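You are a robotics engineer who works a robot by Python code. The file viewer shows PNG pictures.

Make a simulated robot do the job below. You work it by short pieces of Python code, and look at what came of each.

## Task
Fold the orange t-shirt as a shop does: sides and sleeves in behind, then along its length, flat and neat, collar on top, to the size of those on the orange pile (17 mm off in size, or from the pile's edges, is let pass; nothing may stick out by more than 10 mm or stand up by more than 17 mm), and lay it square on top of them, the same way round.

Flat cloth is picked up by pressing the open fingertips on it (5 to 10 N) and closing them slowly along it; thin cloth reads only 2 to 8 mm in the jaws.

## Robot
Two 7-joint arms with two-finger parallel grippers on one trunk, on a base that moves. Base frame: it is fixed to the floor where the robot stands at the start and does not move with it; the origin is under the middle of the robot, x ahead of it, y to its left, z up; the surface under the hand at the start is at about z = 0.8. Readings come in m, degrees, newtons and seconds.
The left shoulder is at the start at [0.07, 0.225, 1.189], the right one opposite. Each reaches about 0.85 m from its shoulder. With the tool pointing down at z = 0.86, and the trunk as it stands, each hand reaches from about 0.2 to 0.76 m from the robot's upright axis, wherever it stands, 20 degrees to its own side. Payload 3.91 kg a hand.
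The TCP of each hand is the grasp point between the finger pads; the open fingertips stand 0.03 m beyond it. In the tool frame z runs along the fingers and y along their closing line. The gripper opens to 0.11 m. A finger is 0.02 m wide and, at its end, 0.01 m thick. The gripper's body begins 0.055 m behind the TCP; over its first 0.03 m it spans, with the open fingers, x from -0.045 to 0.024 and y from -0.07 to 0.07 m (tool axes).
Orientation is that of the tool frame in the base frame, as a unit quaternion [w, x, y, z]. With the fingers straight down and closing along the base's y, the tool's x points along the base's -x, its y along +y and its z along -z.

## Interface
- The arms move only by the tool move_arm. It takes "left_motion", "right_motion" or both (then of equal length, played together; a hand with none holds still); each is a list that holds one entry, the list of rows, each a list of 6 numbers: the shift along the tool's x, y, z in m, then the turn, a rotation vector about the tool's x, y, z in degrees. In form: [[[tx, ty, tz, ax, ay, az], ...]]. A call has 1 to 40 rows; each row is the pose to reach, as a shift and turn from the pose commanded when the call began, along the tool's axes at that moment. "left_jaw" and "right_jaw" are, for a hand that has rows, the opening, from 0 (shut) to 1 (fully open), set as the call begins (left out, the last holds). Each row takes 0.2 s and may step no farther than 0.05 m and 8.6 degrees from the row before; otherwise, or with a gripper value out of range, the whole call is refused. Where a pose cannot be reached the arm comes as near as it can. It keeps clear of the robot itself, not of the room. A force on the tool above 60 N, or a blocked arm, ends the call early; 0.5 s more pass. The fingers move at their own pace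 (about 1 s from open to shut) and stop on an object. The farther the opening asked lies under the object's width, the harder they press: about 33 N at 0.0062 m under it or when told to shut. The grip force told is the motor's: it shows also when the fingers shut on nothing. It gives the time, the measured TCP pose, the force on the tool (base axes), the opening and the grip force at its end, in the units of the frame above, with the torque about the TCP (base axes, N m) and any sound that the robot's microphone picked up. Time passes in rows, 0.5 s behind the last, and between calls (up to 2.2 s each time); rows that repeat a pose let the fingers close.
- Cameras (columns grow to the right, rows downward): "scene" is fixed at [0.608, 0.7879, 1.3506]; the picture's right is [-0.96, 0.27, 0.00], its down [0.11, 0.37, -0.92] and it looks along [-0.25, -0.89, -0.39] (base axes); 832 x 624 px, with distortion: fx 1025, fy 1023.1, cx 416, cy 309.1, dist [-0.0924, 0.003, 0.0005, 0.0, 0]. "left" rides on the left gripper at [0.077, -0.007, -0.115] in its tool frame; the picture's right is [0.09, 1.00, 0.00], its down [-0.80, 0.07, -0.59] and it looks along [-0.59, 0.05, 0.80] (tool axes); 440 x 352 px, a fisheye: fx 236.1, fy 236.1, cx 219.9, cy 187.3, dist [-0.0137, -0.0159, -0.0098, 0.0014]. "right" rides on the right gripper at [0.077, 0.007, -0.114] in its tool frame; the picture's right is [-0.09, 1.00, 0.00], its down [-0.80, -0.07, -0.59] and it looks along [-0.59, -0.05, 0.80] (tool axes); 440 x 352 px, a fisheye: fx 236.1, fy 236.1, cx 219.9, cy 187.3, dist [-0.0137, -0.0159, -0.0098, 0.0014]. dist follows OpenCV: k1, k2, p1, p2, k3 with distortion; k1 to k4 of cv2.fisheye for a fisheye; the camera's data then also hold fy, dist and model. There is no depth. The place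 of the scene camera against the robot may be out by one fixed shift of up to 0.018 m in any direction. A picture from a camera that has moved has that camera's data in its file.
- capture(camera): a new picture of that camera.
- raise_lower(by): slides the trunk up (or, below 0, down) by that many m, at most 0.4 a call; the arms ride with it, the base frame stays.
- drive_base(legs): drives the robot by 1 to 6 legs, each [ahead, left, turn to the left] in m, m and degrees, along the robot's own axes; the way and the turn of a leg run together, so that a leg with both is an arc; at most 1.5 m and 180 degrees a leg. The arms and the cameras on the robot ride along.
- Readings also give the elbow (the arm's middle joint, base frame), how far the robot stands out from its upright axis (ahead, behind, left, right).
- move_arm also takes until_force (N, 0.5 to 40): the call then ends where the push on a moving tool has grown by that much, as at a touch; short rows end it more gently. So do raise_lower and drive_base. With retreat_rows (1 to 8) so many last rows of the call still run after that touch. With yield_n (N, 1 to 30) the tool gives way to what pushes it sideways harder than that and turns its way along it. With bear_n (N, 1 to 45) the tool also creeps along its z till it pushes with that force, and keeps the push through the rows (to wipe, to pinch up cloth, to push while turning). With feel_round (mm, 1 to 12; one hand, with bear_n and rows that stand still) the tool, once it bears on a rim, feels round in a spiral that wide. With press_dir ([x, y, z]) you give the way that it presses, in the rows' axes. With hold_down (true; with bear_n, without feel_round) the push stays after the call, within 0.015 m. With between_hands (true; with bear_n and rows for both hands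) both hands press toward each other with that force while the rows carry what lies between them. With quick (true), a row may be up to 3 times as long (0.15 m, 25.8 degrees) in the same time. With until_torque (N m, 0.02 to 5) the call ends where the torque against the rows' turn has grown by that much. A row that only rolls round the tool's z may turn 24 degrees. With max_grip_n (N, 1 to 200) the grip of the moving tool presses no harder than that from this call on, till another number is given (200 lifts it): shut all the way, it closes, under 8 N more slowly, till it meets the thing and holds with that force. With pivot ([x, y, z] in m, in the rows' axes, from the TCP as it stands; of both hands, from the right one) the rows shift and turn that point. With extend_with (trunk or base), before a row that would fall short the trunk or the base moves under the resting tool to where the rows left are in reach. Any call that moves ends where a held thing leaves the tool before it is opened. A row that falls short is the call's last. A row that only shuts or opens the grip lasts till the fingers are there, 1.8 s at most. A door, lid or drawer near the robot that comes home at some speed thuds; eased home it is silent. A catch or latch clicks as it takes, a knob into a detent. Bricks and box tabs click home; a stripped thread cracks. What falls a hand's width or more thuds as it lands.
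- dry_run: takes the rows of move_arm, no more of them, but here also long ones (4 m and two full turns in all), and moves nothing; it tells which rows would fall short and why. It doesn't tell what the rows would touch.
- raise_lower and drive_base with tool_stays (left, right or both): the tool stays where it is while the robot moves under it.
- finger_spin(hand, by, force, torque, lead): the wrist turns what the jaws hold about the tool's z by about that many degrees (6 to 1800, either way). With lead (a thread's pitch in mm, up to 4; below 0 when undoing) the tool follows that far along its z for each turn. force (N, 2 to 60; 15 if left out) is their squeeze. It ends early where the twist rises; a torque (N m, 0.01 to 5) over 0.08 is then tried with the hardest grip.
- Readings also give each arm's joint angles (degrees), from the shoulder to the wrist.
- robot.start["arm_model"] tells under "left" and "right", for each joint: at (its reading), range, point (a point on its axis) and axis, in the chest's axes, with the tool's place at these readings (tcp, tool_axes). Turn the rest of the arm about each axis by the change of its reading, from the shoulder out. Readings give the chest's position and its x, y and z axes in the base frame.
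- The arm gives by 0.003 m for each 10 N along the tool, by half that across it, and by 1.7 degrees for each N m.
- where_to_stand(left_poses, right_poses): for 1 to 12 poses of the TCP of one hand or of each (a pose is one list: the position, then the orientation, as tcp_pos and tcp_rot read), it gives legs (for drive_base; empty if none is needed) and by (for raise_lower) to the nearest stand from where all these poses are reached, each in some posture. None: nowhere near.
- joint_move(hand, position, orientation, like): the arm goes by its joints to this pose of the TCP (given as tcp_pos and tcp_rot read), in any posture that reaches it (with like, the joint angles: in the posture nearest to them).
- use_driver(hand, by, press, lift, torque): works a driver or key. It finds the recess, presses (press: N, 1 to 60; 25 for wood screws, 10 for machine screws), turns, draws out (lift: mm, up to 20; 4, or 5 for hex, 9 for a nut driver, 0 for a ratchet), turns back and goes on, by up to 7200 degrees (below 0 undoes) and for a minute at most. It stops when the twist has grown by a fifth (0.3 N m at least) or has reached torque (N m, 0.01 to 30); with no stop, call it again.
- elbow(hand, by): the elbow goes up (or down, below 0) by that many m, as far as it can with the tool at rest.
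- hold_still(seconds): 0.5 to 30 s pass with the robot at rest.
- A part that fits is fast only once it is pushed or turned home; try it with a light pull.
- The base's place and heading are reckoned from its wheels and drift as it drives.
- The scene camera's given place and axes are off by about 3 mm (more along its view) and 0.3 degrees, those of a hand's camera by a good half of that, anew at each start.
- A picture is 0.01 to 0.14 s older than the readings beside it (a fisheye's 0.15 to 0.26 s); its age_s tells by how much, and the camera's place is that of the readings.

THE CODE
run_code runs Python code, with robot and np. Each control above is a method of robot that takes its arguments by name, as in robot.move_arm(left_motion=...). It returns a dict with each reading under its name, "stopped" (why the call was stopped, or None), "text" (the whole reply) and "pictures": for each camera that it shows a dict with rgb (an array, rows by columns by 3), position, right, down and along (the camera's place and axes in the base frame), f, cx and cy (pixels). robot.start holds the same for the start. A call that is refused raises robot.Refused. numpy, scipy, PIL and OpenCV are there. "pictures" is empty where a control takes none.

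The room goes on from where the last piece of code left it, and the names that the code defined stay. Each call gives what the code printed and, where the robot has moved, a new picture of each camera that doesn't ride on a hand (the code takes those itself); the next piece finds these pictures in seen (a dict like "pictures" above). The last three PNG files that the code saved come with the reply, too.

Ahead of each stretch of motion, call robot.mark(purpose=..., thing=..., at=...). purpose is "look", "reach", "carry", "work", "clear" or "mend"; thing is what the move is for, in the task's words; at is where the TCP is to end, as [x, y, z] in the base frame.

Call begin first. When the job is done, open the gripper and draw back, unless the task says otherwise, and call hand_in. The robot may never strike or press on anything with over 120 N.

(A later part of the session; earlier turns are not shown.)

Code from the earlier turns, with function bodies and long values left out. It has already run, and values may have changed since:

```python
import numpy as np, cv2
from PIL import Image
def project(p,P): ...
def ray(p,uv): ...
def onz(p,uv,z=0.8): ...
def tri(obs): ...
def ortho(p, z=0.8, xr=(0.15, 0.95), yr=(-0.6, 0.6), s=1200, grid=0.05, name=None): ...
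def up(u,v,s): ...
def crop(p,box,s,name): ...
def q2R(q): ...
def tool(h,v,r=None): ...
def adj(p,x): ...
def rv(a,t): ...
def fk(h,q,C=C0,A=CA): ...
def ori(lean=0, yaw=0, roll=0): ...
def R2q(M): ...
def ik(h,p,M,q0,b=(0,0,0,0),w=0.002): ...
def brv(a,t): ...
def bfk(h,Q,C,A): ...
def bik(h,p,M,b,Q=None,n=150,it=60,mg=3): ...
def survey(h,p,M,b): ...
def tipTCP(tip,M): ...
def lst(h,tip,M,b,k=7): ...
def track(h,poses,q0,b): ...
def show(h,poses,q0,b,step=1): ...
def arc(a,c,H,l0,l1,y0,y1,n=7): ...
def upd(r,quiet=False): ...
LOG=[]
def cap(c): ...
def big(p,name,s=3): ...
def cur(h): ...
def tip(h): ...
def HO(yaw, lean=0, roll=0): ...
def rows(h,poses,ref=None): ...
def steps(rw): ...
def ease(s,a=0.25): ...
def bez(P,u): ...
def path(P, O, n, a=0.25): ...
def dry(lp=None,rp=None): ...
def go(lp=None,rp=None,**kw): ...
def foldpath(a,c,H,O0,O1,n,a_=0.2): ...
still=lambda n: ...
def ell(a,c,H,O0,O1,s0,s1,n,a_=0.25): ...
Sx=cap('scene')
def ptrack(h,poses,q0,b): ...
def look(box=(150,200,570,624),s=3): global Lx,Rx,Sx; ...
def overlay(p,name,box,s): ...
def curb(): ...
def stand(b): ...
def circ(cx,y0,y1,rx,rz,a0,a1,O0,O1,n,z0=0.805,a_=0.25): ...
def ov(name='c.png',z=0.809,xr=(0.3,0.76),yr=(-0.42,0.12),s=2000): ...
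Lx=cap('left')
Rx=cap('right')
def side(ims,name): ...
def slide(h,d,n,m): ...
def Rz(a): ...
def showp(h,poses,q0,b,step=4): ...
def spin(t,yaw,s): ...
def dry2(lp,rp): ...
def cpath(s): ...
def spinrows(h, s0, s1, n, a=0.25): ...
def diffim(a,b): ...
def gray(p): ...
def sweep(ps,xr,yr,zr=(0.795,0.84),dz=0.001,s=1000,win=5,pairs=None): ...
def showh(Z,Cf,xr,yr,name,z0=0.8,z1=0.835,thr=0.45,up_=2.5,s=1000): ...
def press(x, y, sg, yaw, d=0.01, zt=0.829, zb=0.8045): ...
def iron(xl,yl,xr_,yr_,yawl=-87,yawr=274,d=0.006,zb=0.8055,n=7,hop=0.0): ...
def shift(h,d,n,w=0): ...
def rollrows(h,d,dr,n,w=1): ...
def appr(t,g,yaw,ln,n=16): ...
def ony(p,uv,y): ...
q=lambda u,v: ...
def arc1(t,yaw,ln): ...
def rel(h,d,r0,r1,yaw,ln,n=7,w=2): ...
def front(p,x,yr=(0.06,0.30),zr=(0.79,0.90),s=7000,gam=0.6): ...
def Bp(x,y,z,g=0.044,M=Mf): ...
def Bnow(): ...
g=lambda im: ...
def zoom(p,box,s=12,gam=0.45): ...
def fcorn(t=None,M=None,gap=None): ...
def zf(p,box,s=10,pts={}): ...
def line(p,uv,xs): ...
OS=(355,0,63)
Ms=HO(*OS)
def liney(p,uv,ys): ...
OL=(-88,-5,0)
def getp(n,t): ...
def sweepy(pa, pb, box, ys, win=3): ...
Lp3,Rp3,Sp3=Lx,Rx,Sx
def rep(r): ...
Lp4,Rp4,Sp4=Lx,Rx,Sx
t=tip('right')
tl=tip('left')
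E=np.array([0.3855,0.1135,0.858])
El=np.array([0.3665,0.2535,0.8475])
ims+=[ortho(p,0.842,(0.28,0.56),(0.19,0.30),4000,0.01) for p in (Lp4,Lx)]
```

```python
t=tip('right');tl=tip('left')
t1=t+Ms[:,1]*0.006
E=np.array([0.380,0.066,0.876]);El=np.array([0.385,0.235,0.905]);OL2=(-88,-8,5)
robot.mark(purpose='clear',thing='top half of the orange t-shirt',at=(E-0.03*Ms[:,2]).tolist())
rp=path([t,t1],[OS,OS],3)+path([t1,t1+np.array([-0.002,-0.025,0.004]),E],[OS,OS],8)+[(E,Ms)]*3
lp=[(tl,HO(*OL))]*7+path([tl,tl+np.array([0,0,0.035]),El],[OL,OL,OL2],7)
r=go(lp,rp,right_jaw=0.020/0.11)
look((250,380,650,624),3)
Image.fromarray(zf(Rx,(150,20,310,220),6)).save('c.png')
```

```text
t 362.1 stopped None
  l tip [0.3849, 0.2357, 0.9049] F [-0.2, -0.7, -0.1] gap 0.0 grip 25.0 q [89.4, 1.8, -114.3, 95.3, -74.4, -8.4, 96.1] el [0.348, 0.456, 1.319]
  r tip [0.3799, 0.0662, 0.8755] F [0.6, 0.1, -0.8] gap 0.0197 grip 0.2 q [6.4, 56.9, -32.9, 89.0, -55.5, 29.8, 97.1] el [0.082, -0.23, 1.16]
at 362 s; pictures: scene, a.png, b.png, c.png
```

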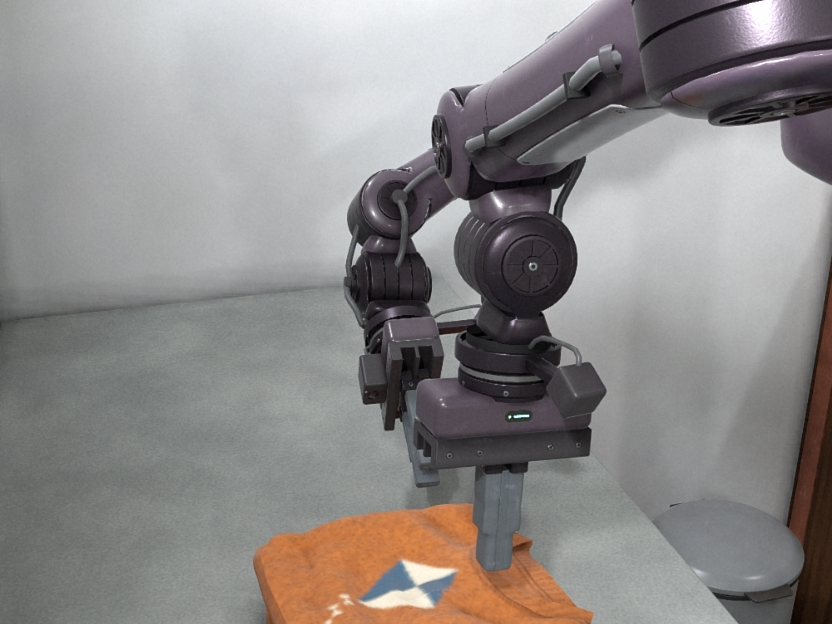

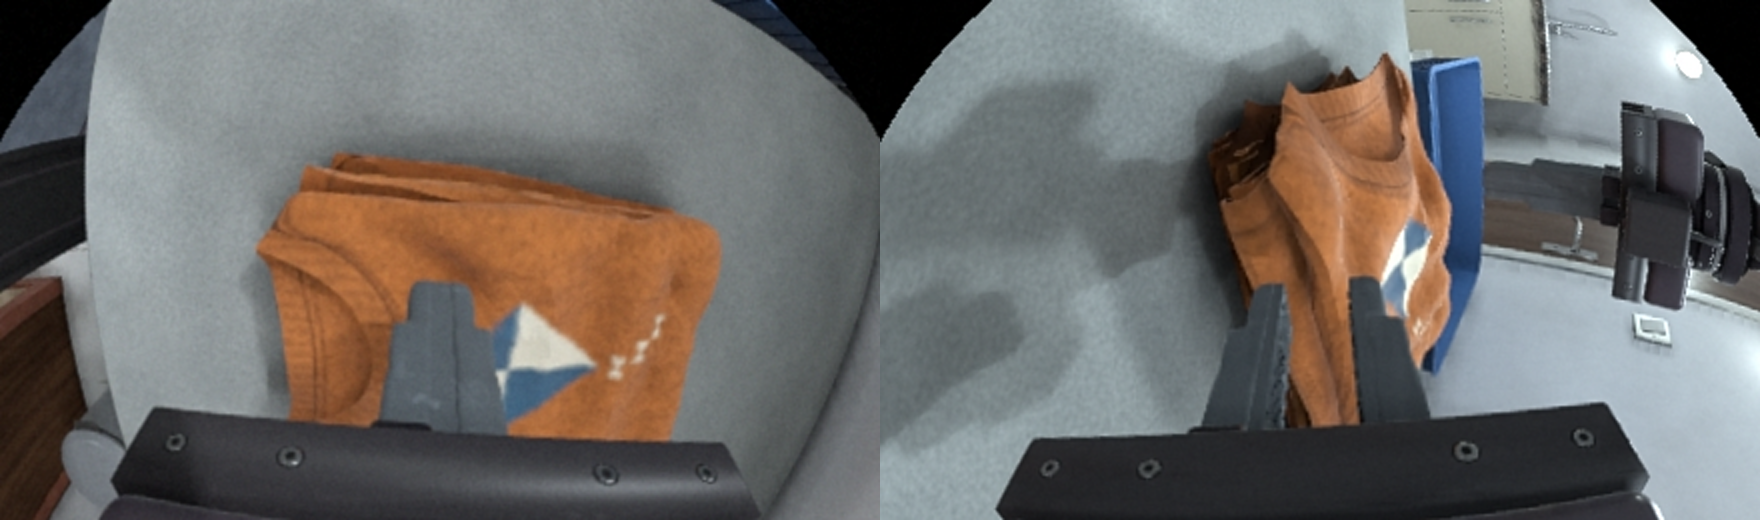

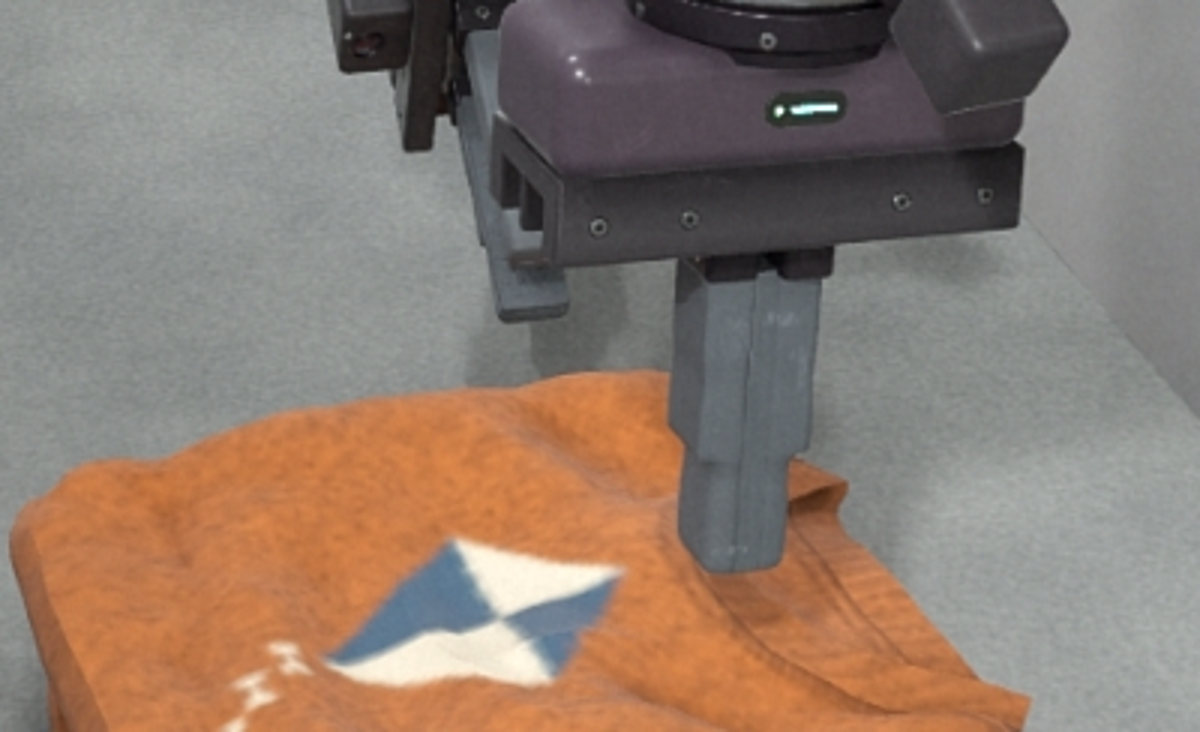

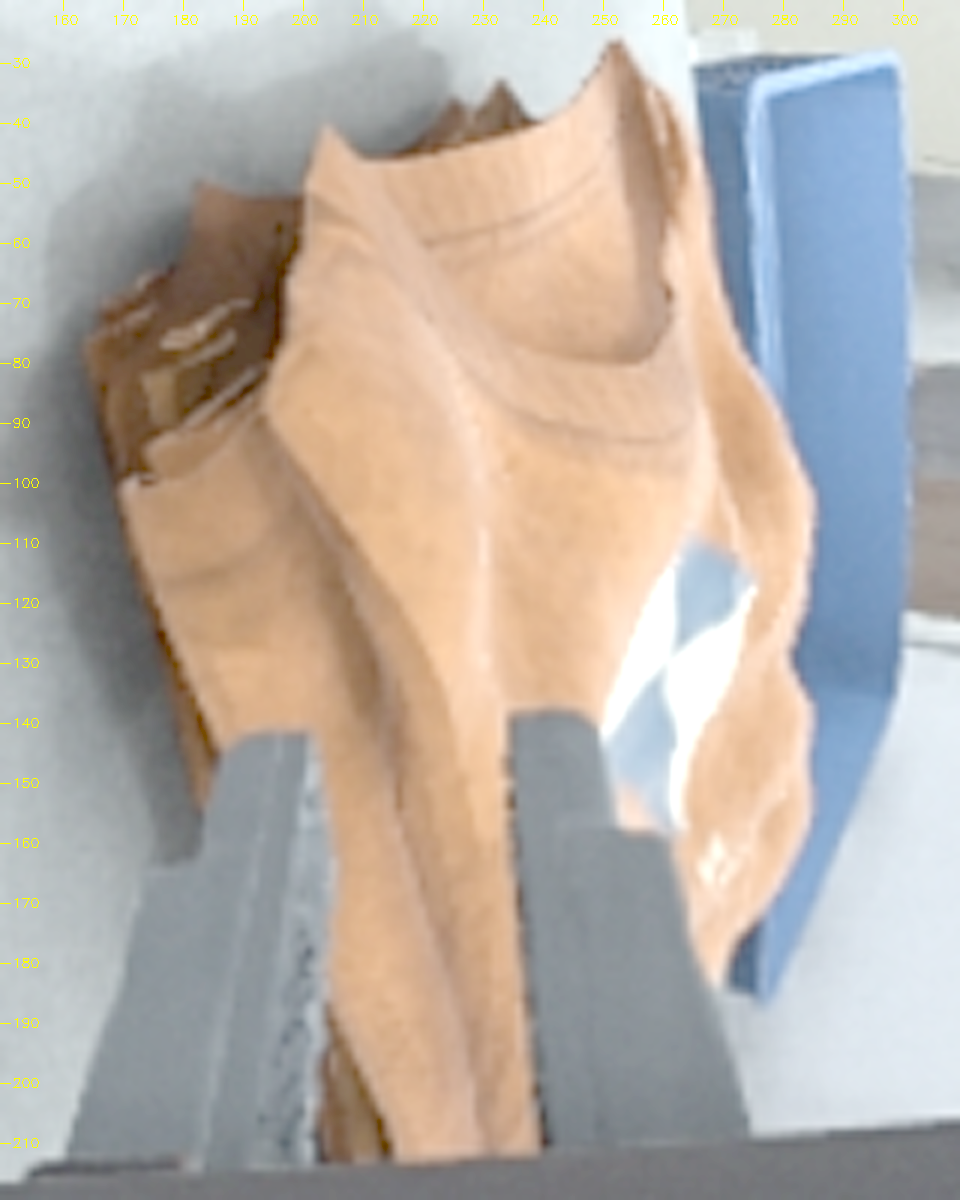

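```python
Lp6,Rp6,Sp6=Lx,Rx,Sx
print('collar L',tri([(Rx,(252.3,26.5)),(Lx,(128.5,124))]),tri([(Rx,(252.3,26.5)),(Lx,(128.5,124)),(Sx,(593.5,612.5))]))
print('collar R',tri([(Rx,(204,40.5)),(Sx,(532.5,540.5))]))
print(Lx['position'])
ims=[ortho(Lx,z,(0.28,0.56),(0.13,0.30),4000,0.01) for z in (0.86,0.842)]
Image.fromarray(np.clip((np.hstack(ims)/255.)**0.7*280,0,255).astype(np.uint8)).save('c.png')
Image.fromarray(zoom(Lx,(115,65,375,225),6)).save('d.png')
```

```text
collar L (array([0.30375319, 0.23771673, 0.84452873]), [0.0001, 0.0001]) (array([0.30386482, 0.23703692, 0.84526905]), [0.0005, 0.0008, 0.0009])
collar R (array([0.30909471, 0.12981993, 0.83842652]), [0.0003, 0.0003])
[0.3613 0.2911 1.0577]
at 362 s; pictures: c.png, d.png
```

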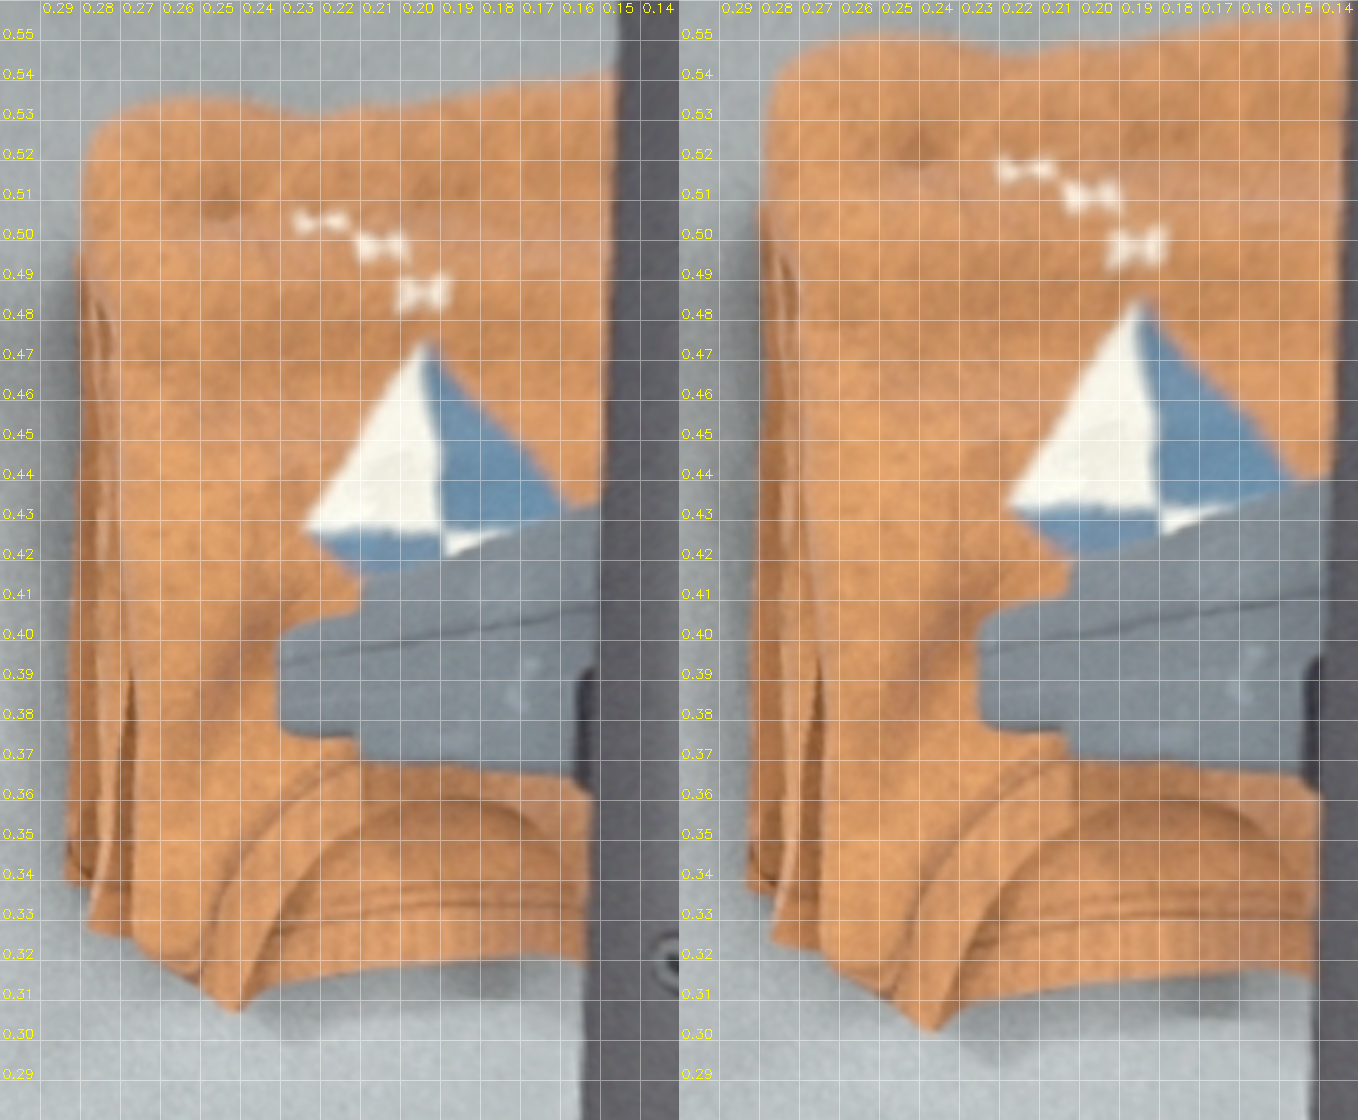

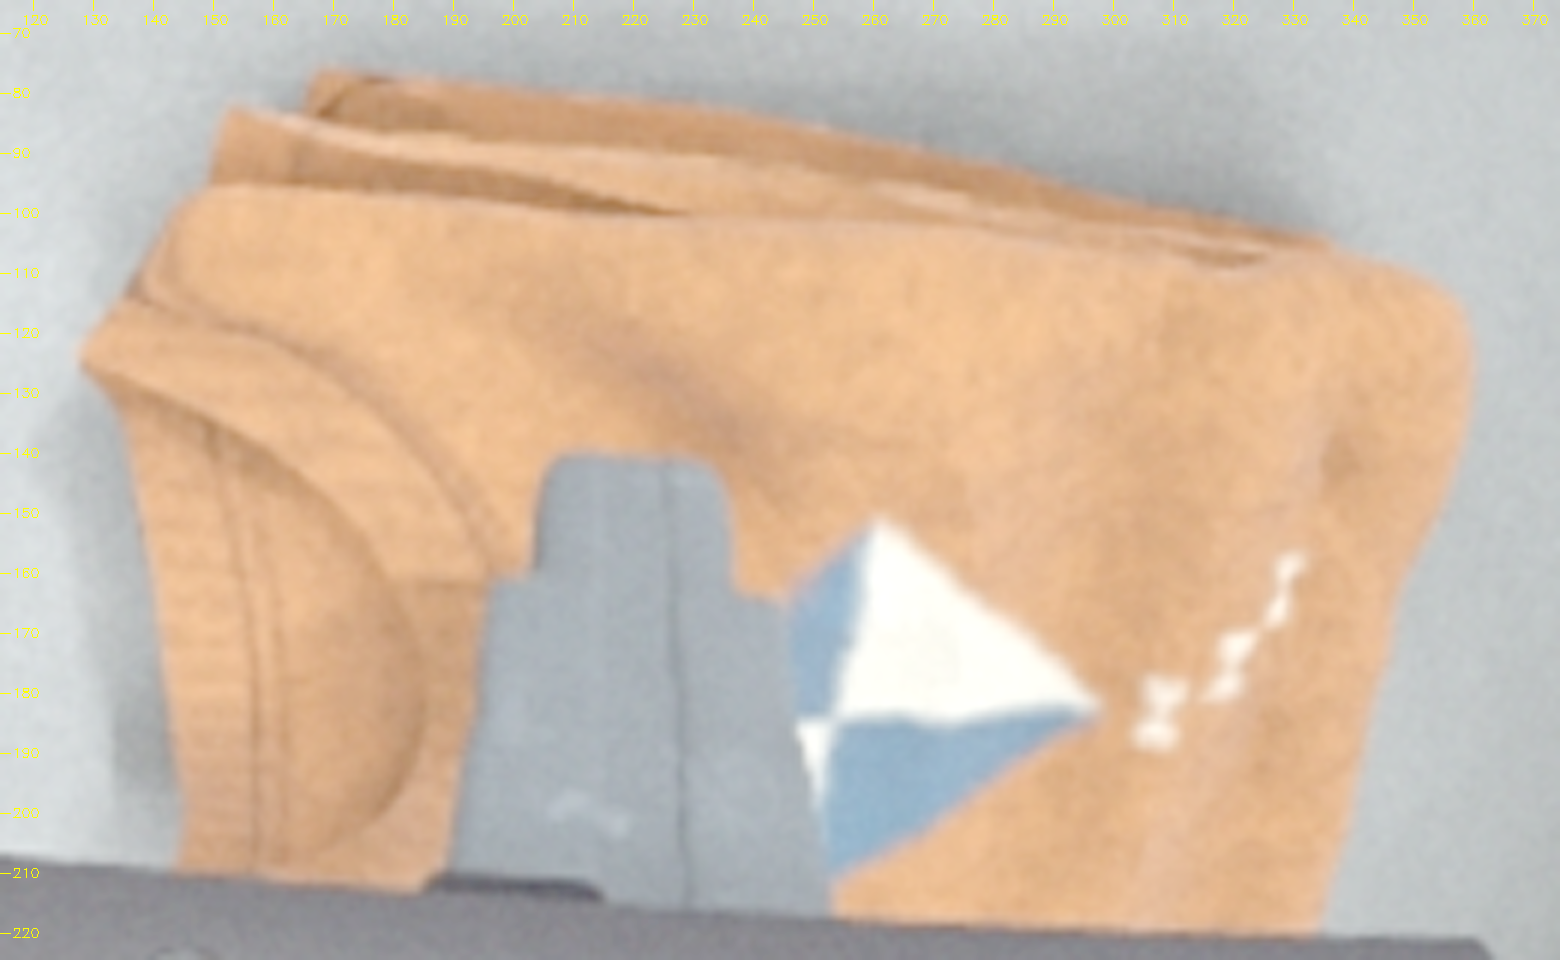

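```python
th=np.radians(3.4)
def pf(P):
    P=np.asarray(P,float);d=P[...,:2]-np.array([0.42,0.186])
    return np.stack([0.42+d[...,0]*np.cos(th)+d[...,1]*np.sin(th),0.186-d[...,0]*np.sin(th)+d[...,1]*np.cos(th)],-1)
def edge_u(p,v,u0,u1):
    c=p['rgb'][v,u0:u1].astype(float);s=(c[:,0]-c[:,2])/(c[:,0]+c[:,2])
    s0=np.median(s[:4]);s1=np.max(s)
    k=np.argmax(s>(s0+s1)/2);return u0+k-1+((s0+s1)/2-s[k-1])/(s[k]-s[k-1])
def stack(cam,n=6):
    ps=[cap(cam) for _ in range(n)];q=dict(ps[0]);q['rgb']=np.mean([p['rgb'].astype(float) for p in ps],0).round().astype(np.uint8);return q
Sm=stack('scene')
S0s=[l for l in LOG if l[0]=='scene']
print(len(S0s),[round(l[1]) for l in S0s][:12])
for v in range(545,624,6):
    u=edge_u(Sm,v,235,300)
    print(v,round(u,1),[pf(onz(Sm,[(u,v)],z)[0]).round(4).tolist() for z in (0.855,0.82)])
Image.fromarray(np.hstack([zoom(Sm,(235,510,335,624),8),zoom(S0s[0][2],(235,510,335,624),8)])).save('c.png')
```

```text
109 [24, 26, 28, 30, 33, 39, 42, 45, 54, 59, 64, 66]
545 264.9 [[0.5209, 0.0934], [0.5129, 0.0449]]
551 256.7 [[0.5287, 0.0992], [0.5213, 0.0511]]
557 254.1 [[0.5322, 0.1063], [0.525, 0.0587]]
563 253.3 [[0.5343, 0.1137], [0.5272, 0.0667]]
569 254.5 [[0.5349, 0.1215], [0.5279, 0.075]]
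575 256.7 [[0.5348, 0.1294], [0.5278, 0.0835]]
581 258.5 [[0.535, 0.137], [0.528, 0.0917]]
587 260.1 [[0.5353, 0.1445], [0.5283, 0.0997]]
593 261.8 [[0.5355, 0.1519], [0.5286, 0.1076]]
599 263.7 [[0.5356, 0.1592], [0.5286, 0.1155]]
605 265.8 [[0.5355, 0.1665], [0.5286, 0.1232]]
611 266.0 [[0.5367, 0.1732], [0.5299, 0.1304]]
617 266.2 [[0.538, 0.1798], [0.5313, 0.1375]]
623 266.8 [[0.539, 0.1863], [0.5323, 0.1445]]
at 362 s; pictures: c.png
```

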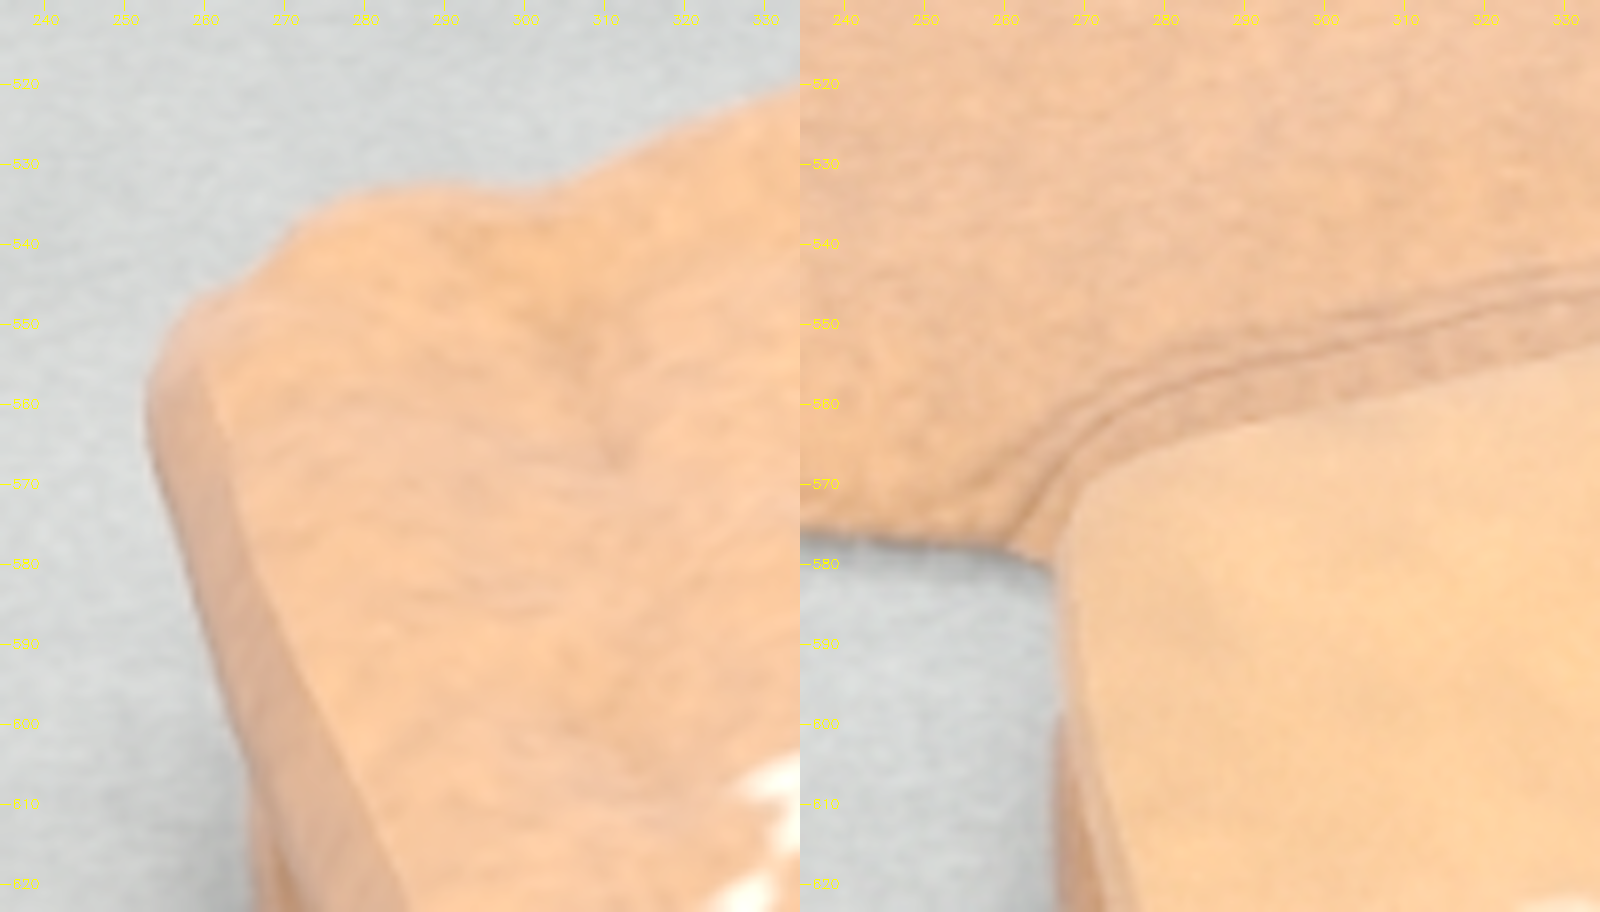

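```python
Lm=stack('left');Rm=stack('right')
res=sweep([Lm,Sm,Rm],(0.29,0.55),(0.07,0.29),(0.83,0.89),0.001,1500,6)
try: showh(*res)
except Exception as e: print(e)
Z,S,X,Y=res
for x in np.arange(0.53,0.31,-0.02):
    i=int((0.55-x)*1500)
    print(round(x,2),' '.join(f'{(Z[i,int((0.29-y)*1500)]-0.8)*1000:3.0f}'+('?' if S[i,int((0.29-y)*1500)]<0.35 else ' ') for y in np.arange(0.26,0.09,-0.015)))
```

```text
showh() missing 1 required positional argument: 'name'
0.53  67   65   58   65?  67   68   68   68   44?  39?  31?  35?
0.51  48?  69   67?  67   66?  65   65   56?  34?  31?  32?  32?
0.49  73?  69   53?  64   69   56   68   68?  44?  45?  32?  43?
0.47  74?  73   65?  72   61?  61   61   84?  31?  54?  39?  65 
0.45  70?  75?  81?  63   88   78?  61   50   43   47?  34?  67 
0.43  55   75   71   69?  44?  79?  66?  88?  45   86   56   66 
0.41  74   53   82   70   53?  80?  63   63   89?  36   62?  51 
0.39  64?  58?  75   63?  89   89   74?  30?  74?  43   71   64 
0.37  55   53?  56   55?  64?  63?  62   59   87   78   41?  63 
0.35  53   57   57?  31?  75?  87?  77   48   41?  46?  41?  32 
0.33  33   58?  33?  33?  47   46   46   68   37?  31?  31?  31?
0.31  30?  52?  36?  48?  48?  48?  43?  40?  32?  40?  31?  31?
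at 362 s; pictures: none, as the robot has not moved
```

```python
t=tip('right');tl=tip('left')
E=np.array([0.375,0.045,0.945]);OS2=(355,0,50);El=np.array([0.42,0.185,0.945]);OL3=(-88,-10,8)
rp=path([t,E],[OS,OS2],8);lp=path([tl,El],[OL2,OL3],8)
d=robot.dry_run(left_motion=rows('left',lp),right_motion=rows('right',rp));print(d['text'])
```

```text
every row is in reach
at 362 s; pictures: scene
```

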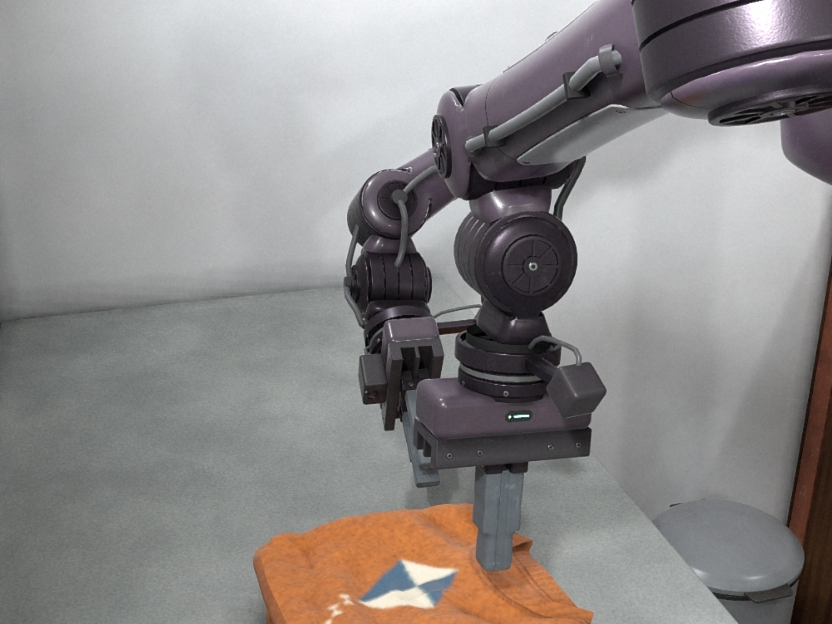

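```python
robot.mark(purpose='clear',thing='orange t-shirt on the pile',at=(El-0.03*HO(*OL3)[:,2]).tolist())
r=go(lp,rp,left_jaw=1.0,right_jaw=0.8)
look((200,400,650,624),3)
Lm2=stack('left');Rm2=stack('right');Sm2=stack('scene')
Image.fromarray(np.hstack([zoom(Lm2,(100,60,350,235),4),zoom(Rm2,(130,20,310,195),4)])).save('c.png')
```

```text
t 364.0 stopped None
  l tip [0.4207, 0.185, 0.9448] F [-0.2, 1.8, -1.0] gap 0.1101 grip 0.1 q [99.4, -10.8, -117.2, 84.8, -73.0, 4.3, 96.3] el [0.336, 0.391, 1.365]
  r tip [0.3745, 0.0447, 0.9451] F [2.5, -1.0, -2.1] gap 0.0883 grip 0.0 q [3.5, 71.9, -25.0, 110.0, -54.1, 20.9, 115.4] el [0.0701, -0.268, 1.226]
at 364 s; pictures: scene, a.png, b.png, c.png
```

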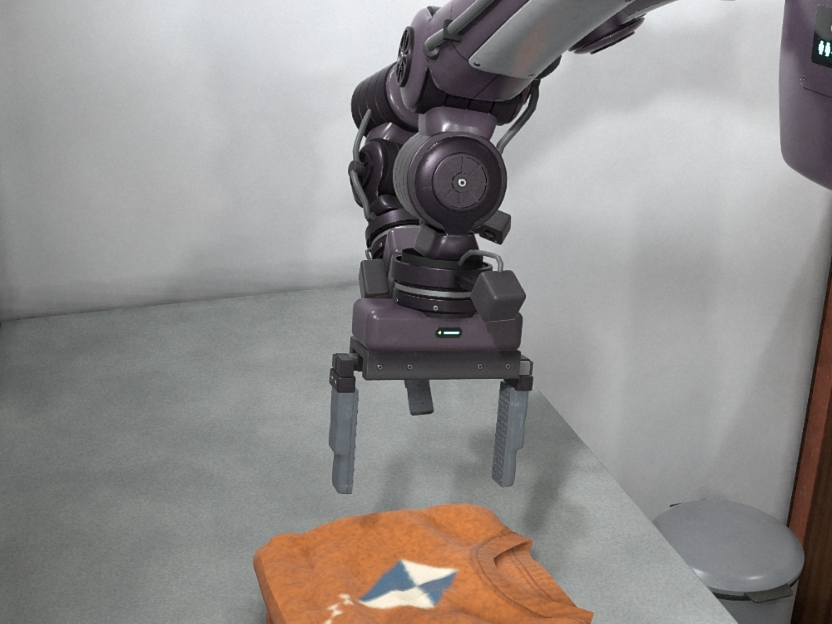

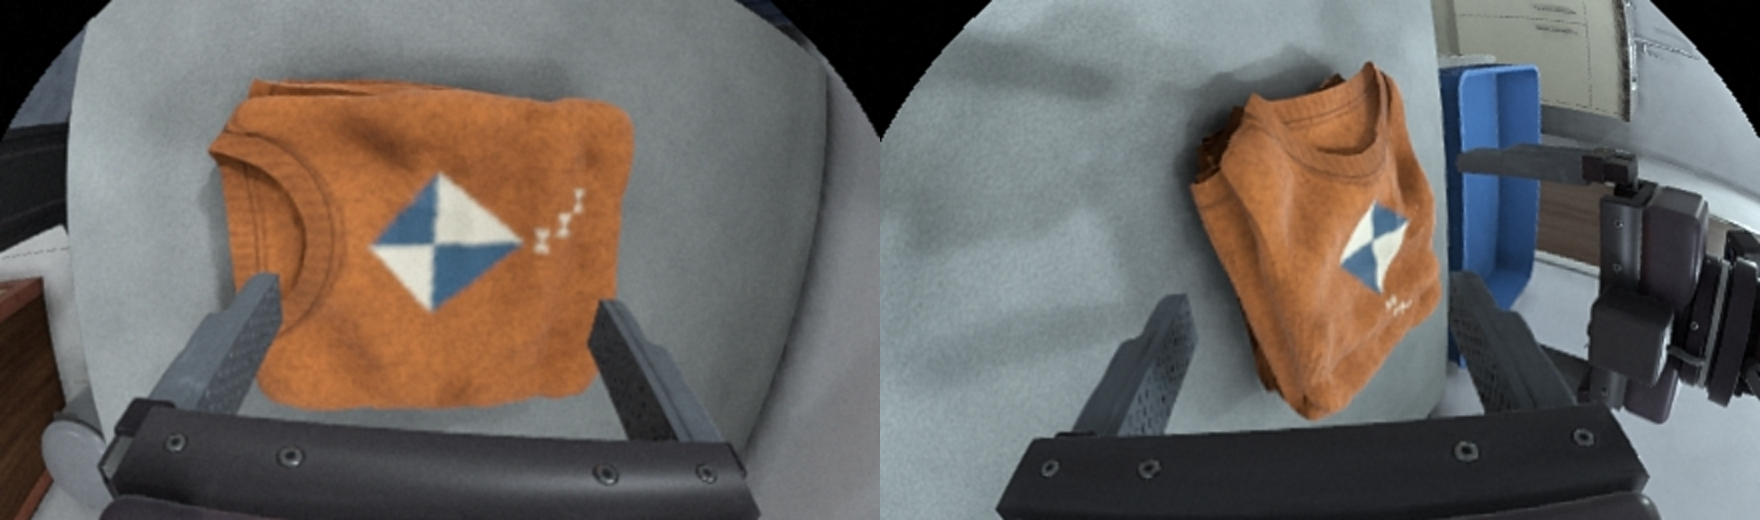

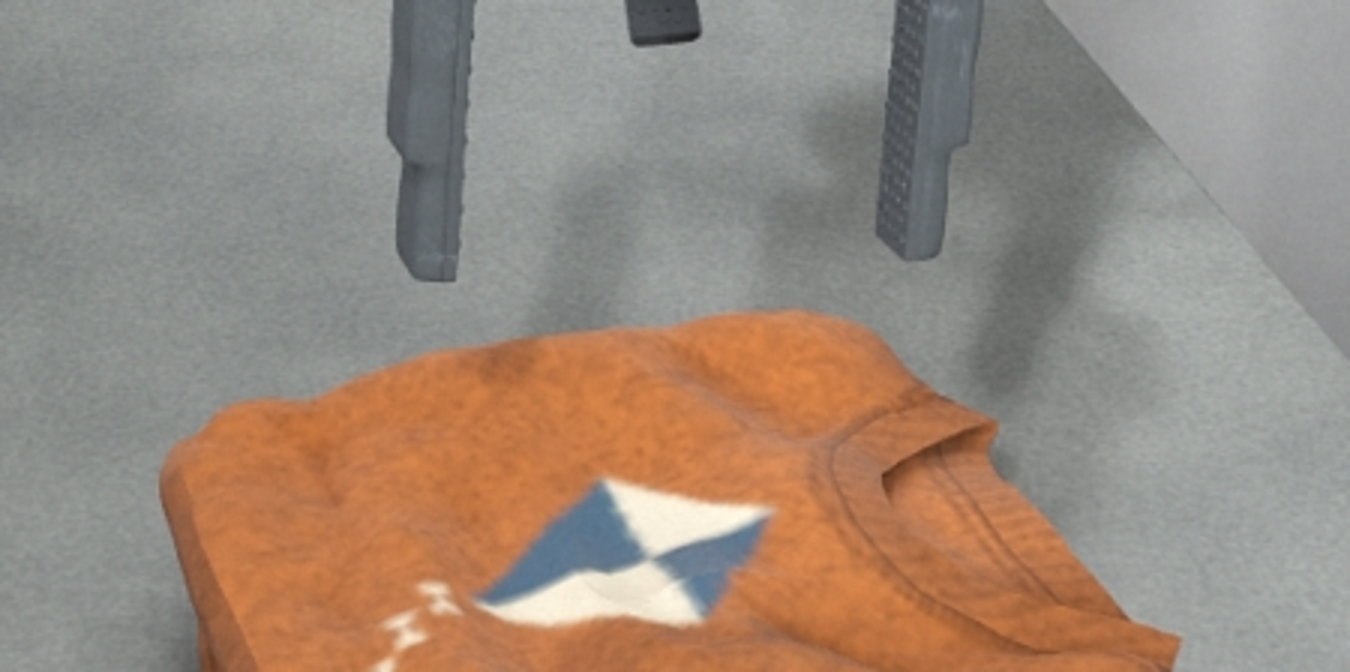

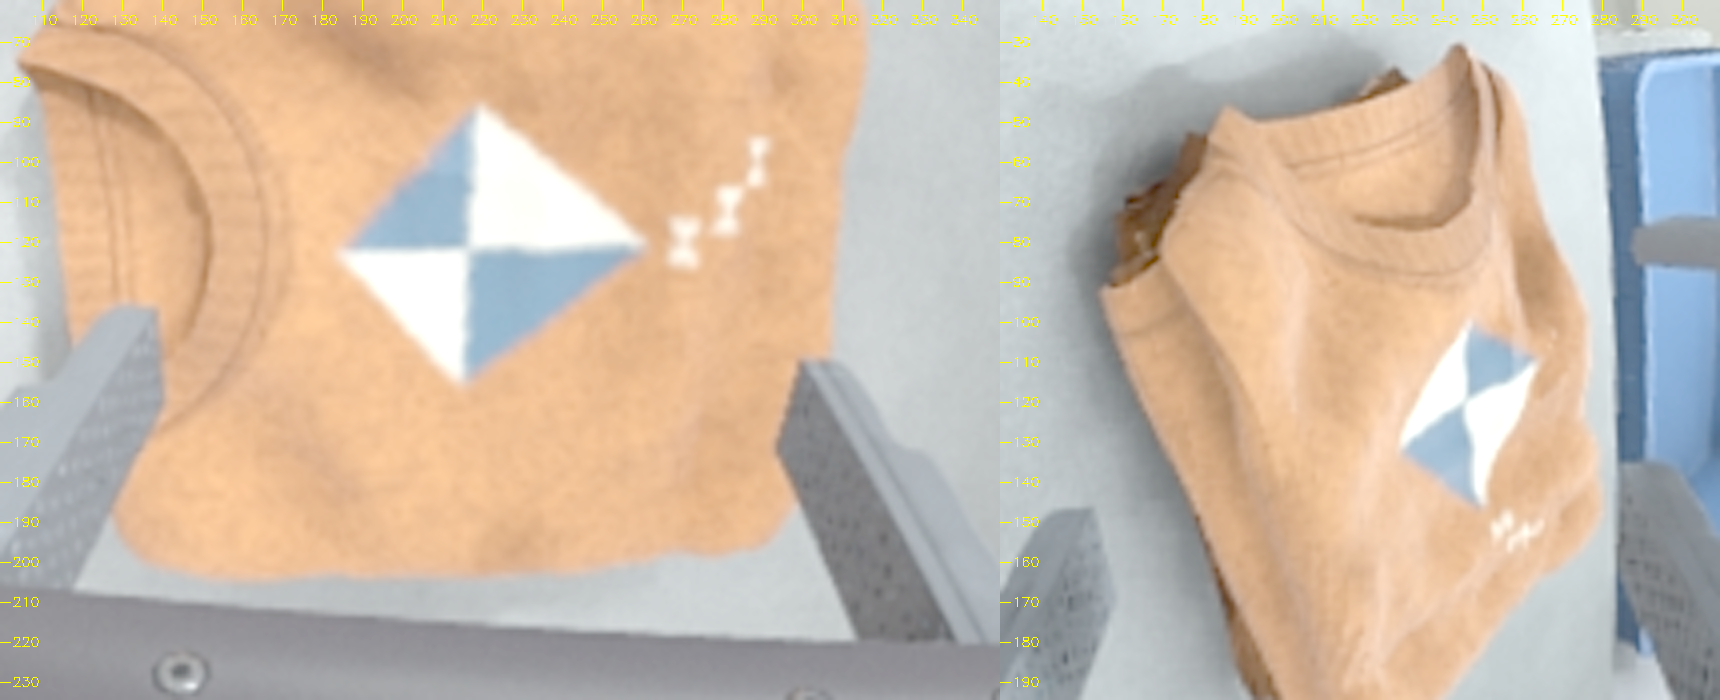

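```python
xr=(0.29,0.55);yr=(0.07,0.29)
Z,S,X,Y=sweep([Lm2,Lm,Sm2,Rm2],xr,yr,(0.83,0.89),0.001,1500,6,pairs=[(0,1),(0,2),(0,3)])
im1=showh(Z,S,xr,yr,None,0.84,0.885,0.3,2.5,1500)
Z2,S2,X,Y=sweep([Lm2,Lm],xr,yr,(0.83,0.89),0.001,1500,5)
im2=showh(Z2,S2,xr,yr,None,0.84,0.885,0.5,2.5,1500)
Image.fromarray(np.hstack([im1,im2])).save('c.png')
print(Lm2['position'],Rm2['position'])
print('hem corner R',tri([(Rm,(169.5,100.5)),(Rm2,(155,91.5))]))
print('shoulder corner R',tri([(Rm,(193.5,86.5)),(Rm2,(170,82))]))
print('collar R',tri([(Rm,(204,40.5)),(Rm2,(186,46))]))
Image.fromarray(np.hstack([zoom(Rm,(155,25,255,215),6),zoom(Rm2,(145,25,245,215),6)])).save('d.png')
Image.fromarray(np.clip((ortho(Lm2,0.86,(0.28,0.56),(0.06,0.30),4000,0.01)/255.)**0.7*280,0,255).astype(np.uint8)).save('e.png')
```

```text
[0.3917 0.2349 1.0986] [ 0.2889 -0.0541  1.0436]
hem corner R (array([0.34870471, 0.08250247, 0.82753288]), [0.0003, 0.0003])
shoulder corner R (array([0.34047137, 0.09108954, 0.84642345]), [0.0004, 0.0004])
collar R (array([0.30885527, 0.12880741, 0.83914565]), [0.0001, 0.0001])
at 364 s; pictures: c.png, d.png, e.png
```

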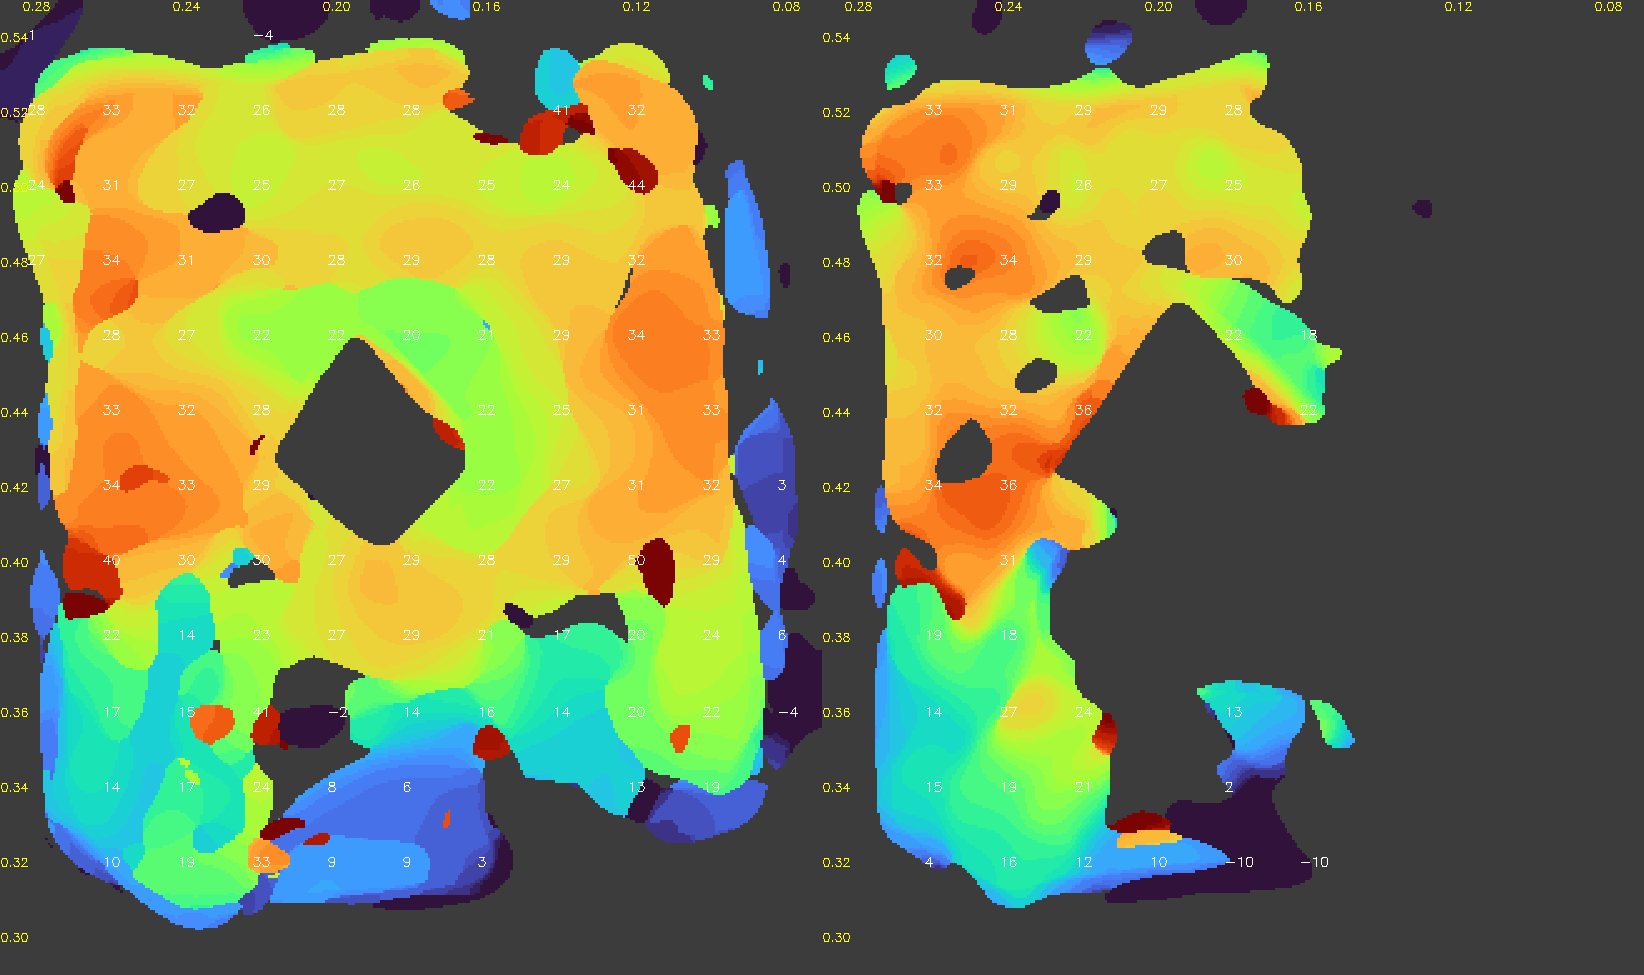

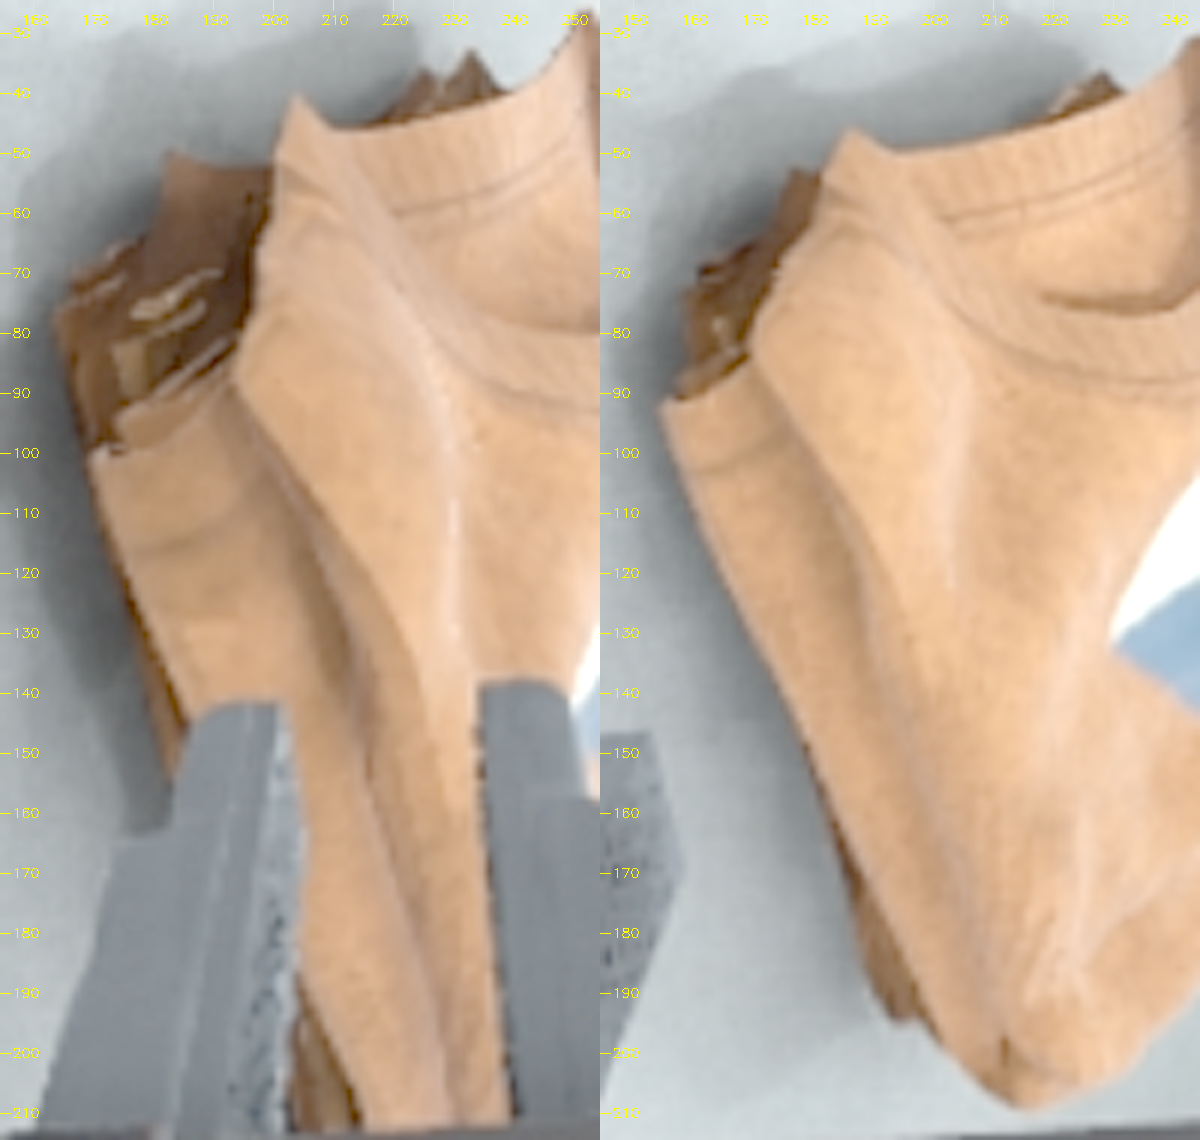

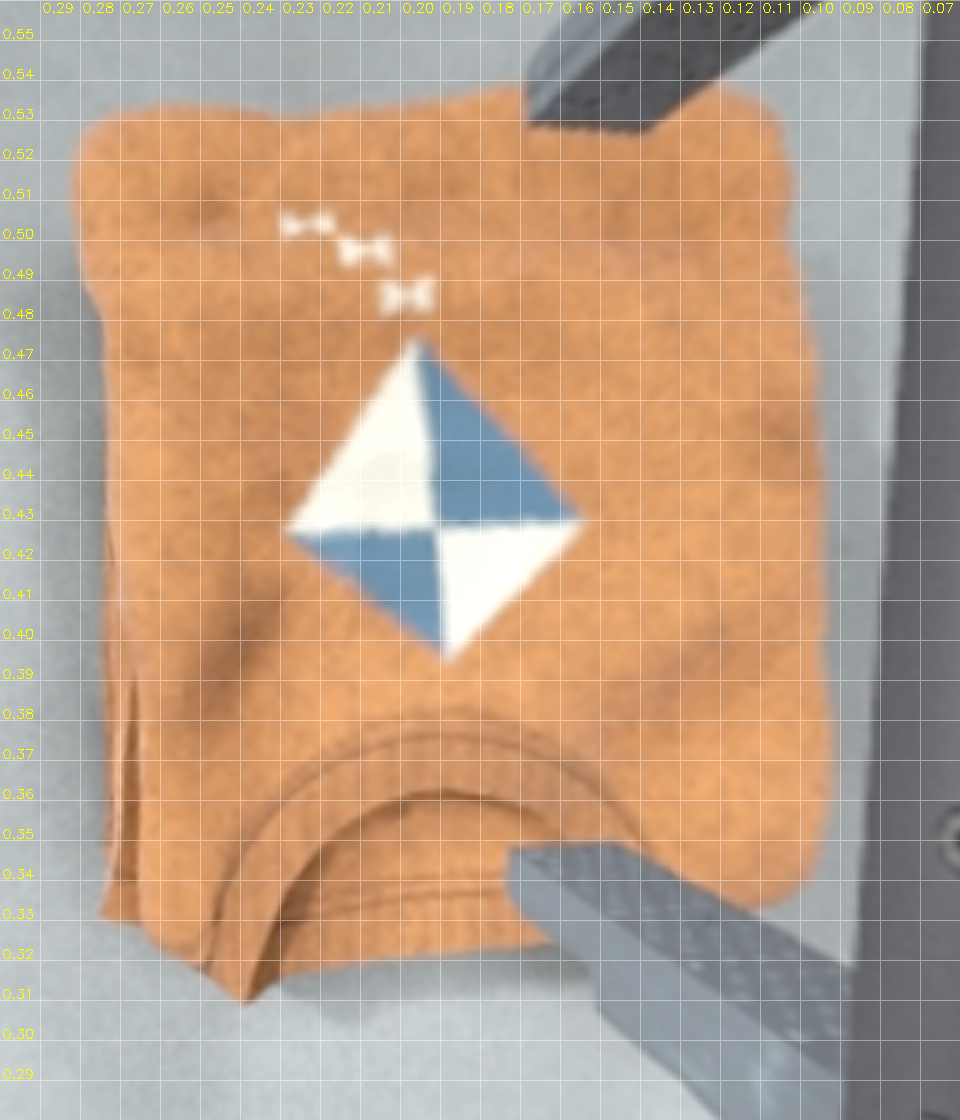

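```python
seen_=set();Ls=[]
for l in LOG:
    k=(l[0],round(l[1],1))
    if k in seen_: continue
    seen_.add(k);Ls.append(l)
sc=[l for l in Ls if l[0]=='scene']
print(len(sc))
def sheet(ls,name,box=None,w=220,nc=8):
    ims=[]
    for l in ls:
        im=l[2]['rgb'] if box is None else l[2]['rgb'][box[1]:box[3],box[0]:box[2]]
        im=cv2.resize(im,(w,int(w*im.shape[0]/im.shape[1])),interpolation=cv2.INTER_AREA).copy();cv2.putText(im,f'{l[0][0]}{l[1]:.1f}',(3,14),0,0.5,(255,255,0),1);ims.append(im)
    while len(ims)%nc: ims.append(np.zeros_like(ims[0]))
    Image.fromarray(np.vstack([np.hstack(ims[i:i+nc]) for i in range(0,len(ims),nc)])).save(name)
sheet([l for l in sc if 90<l[1]<260],'c.png',(100,220,700,624))
sheet([l for l in Ls if l[0]=='right' and 200<l[1]<342],'d.png',(60,0,380,240))
```

```text
100
at 364 s; pictures: c.png, d.png
```

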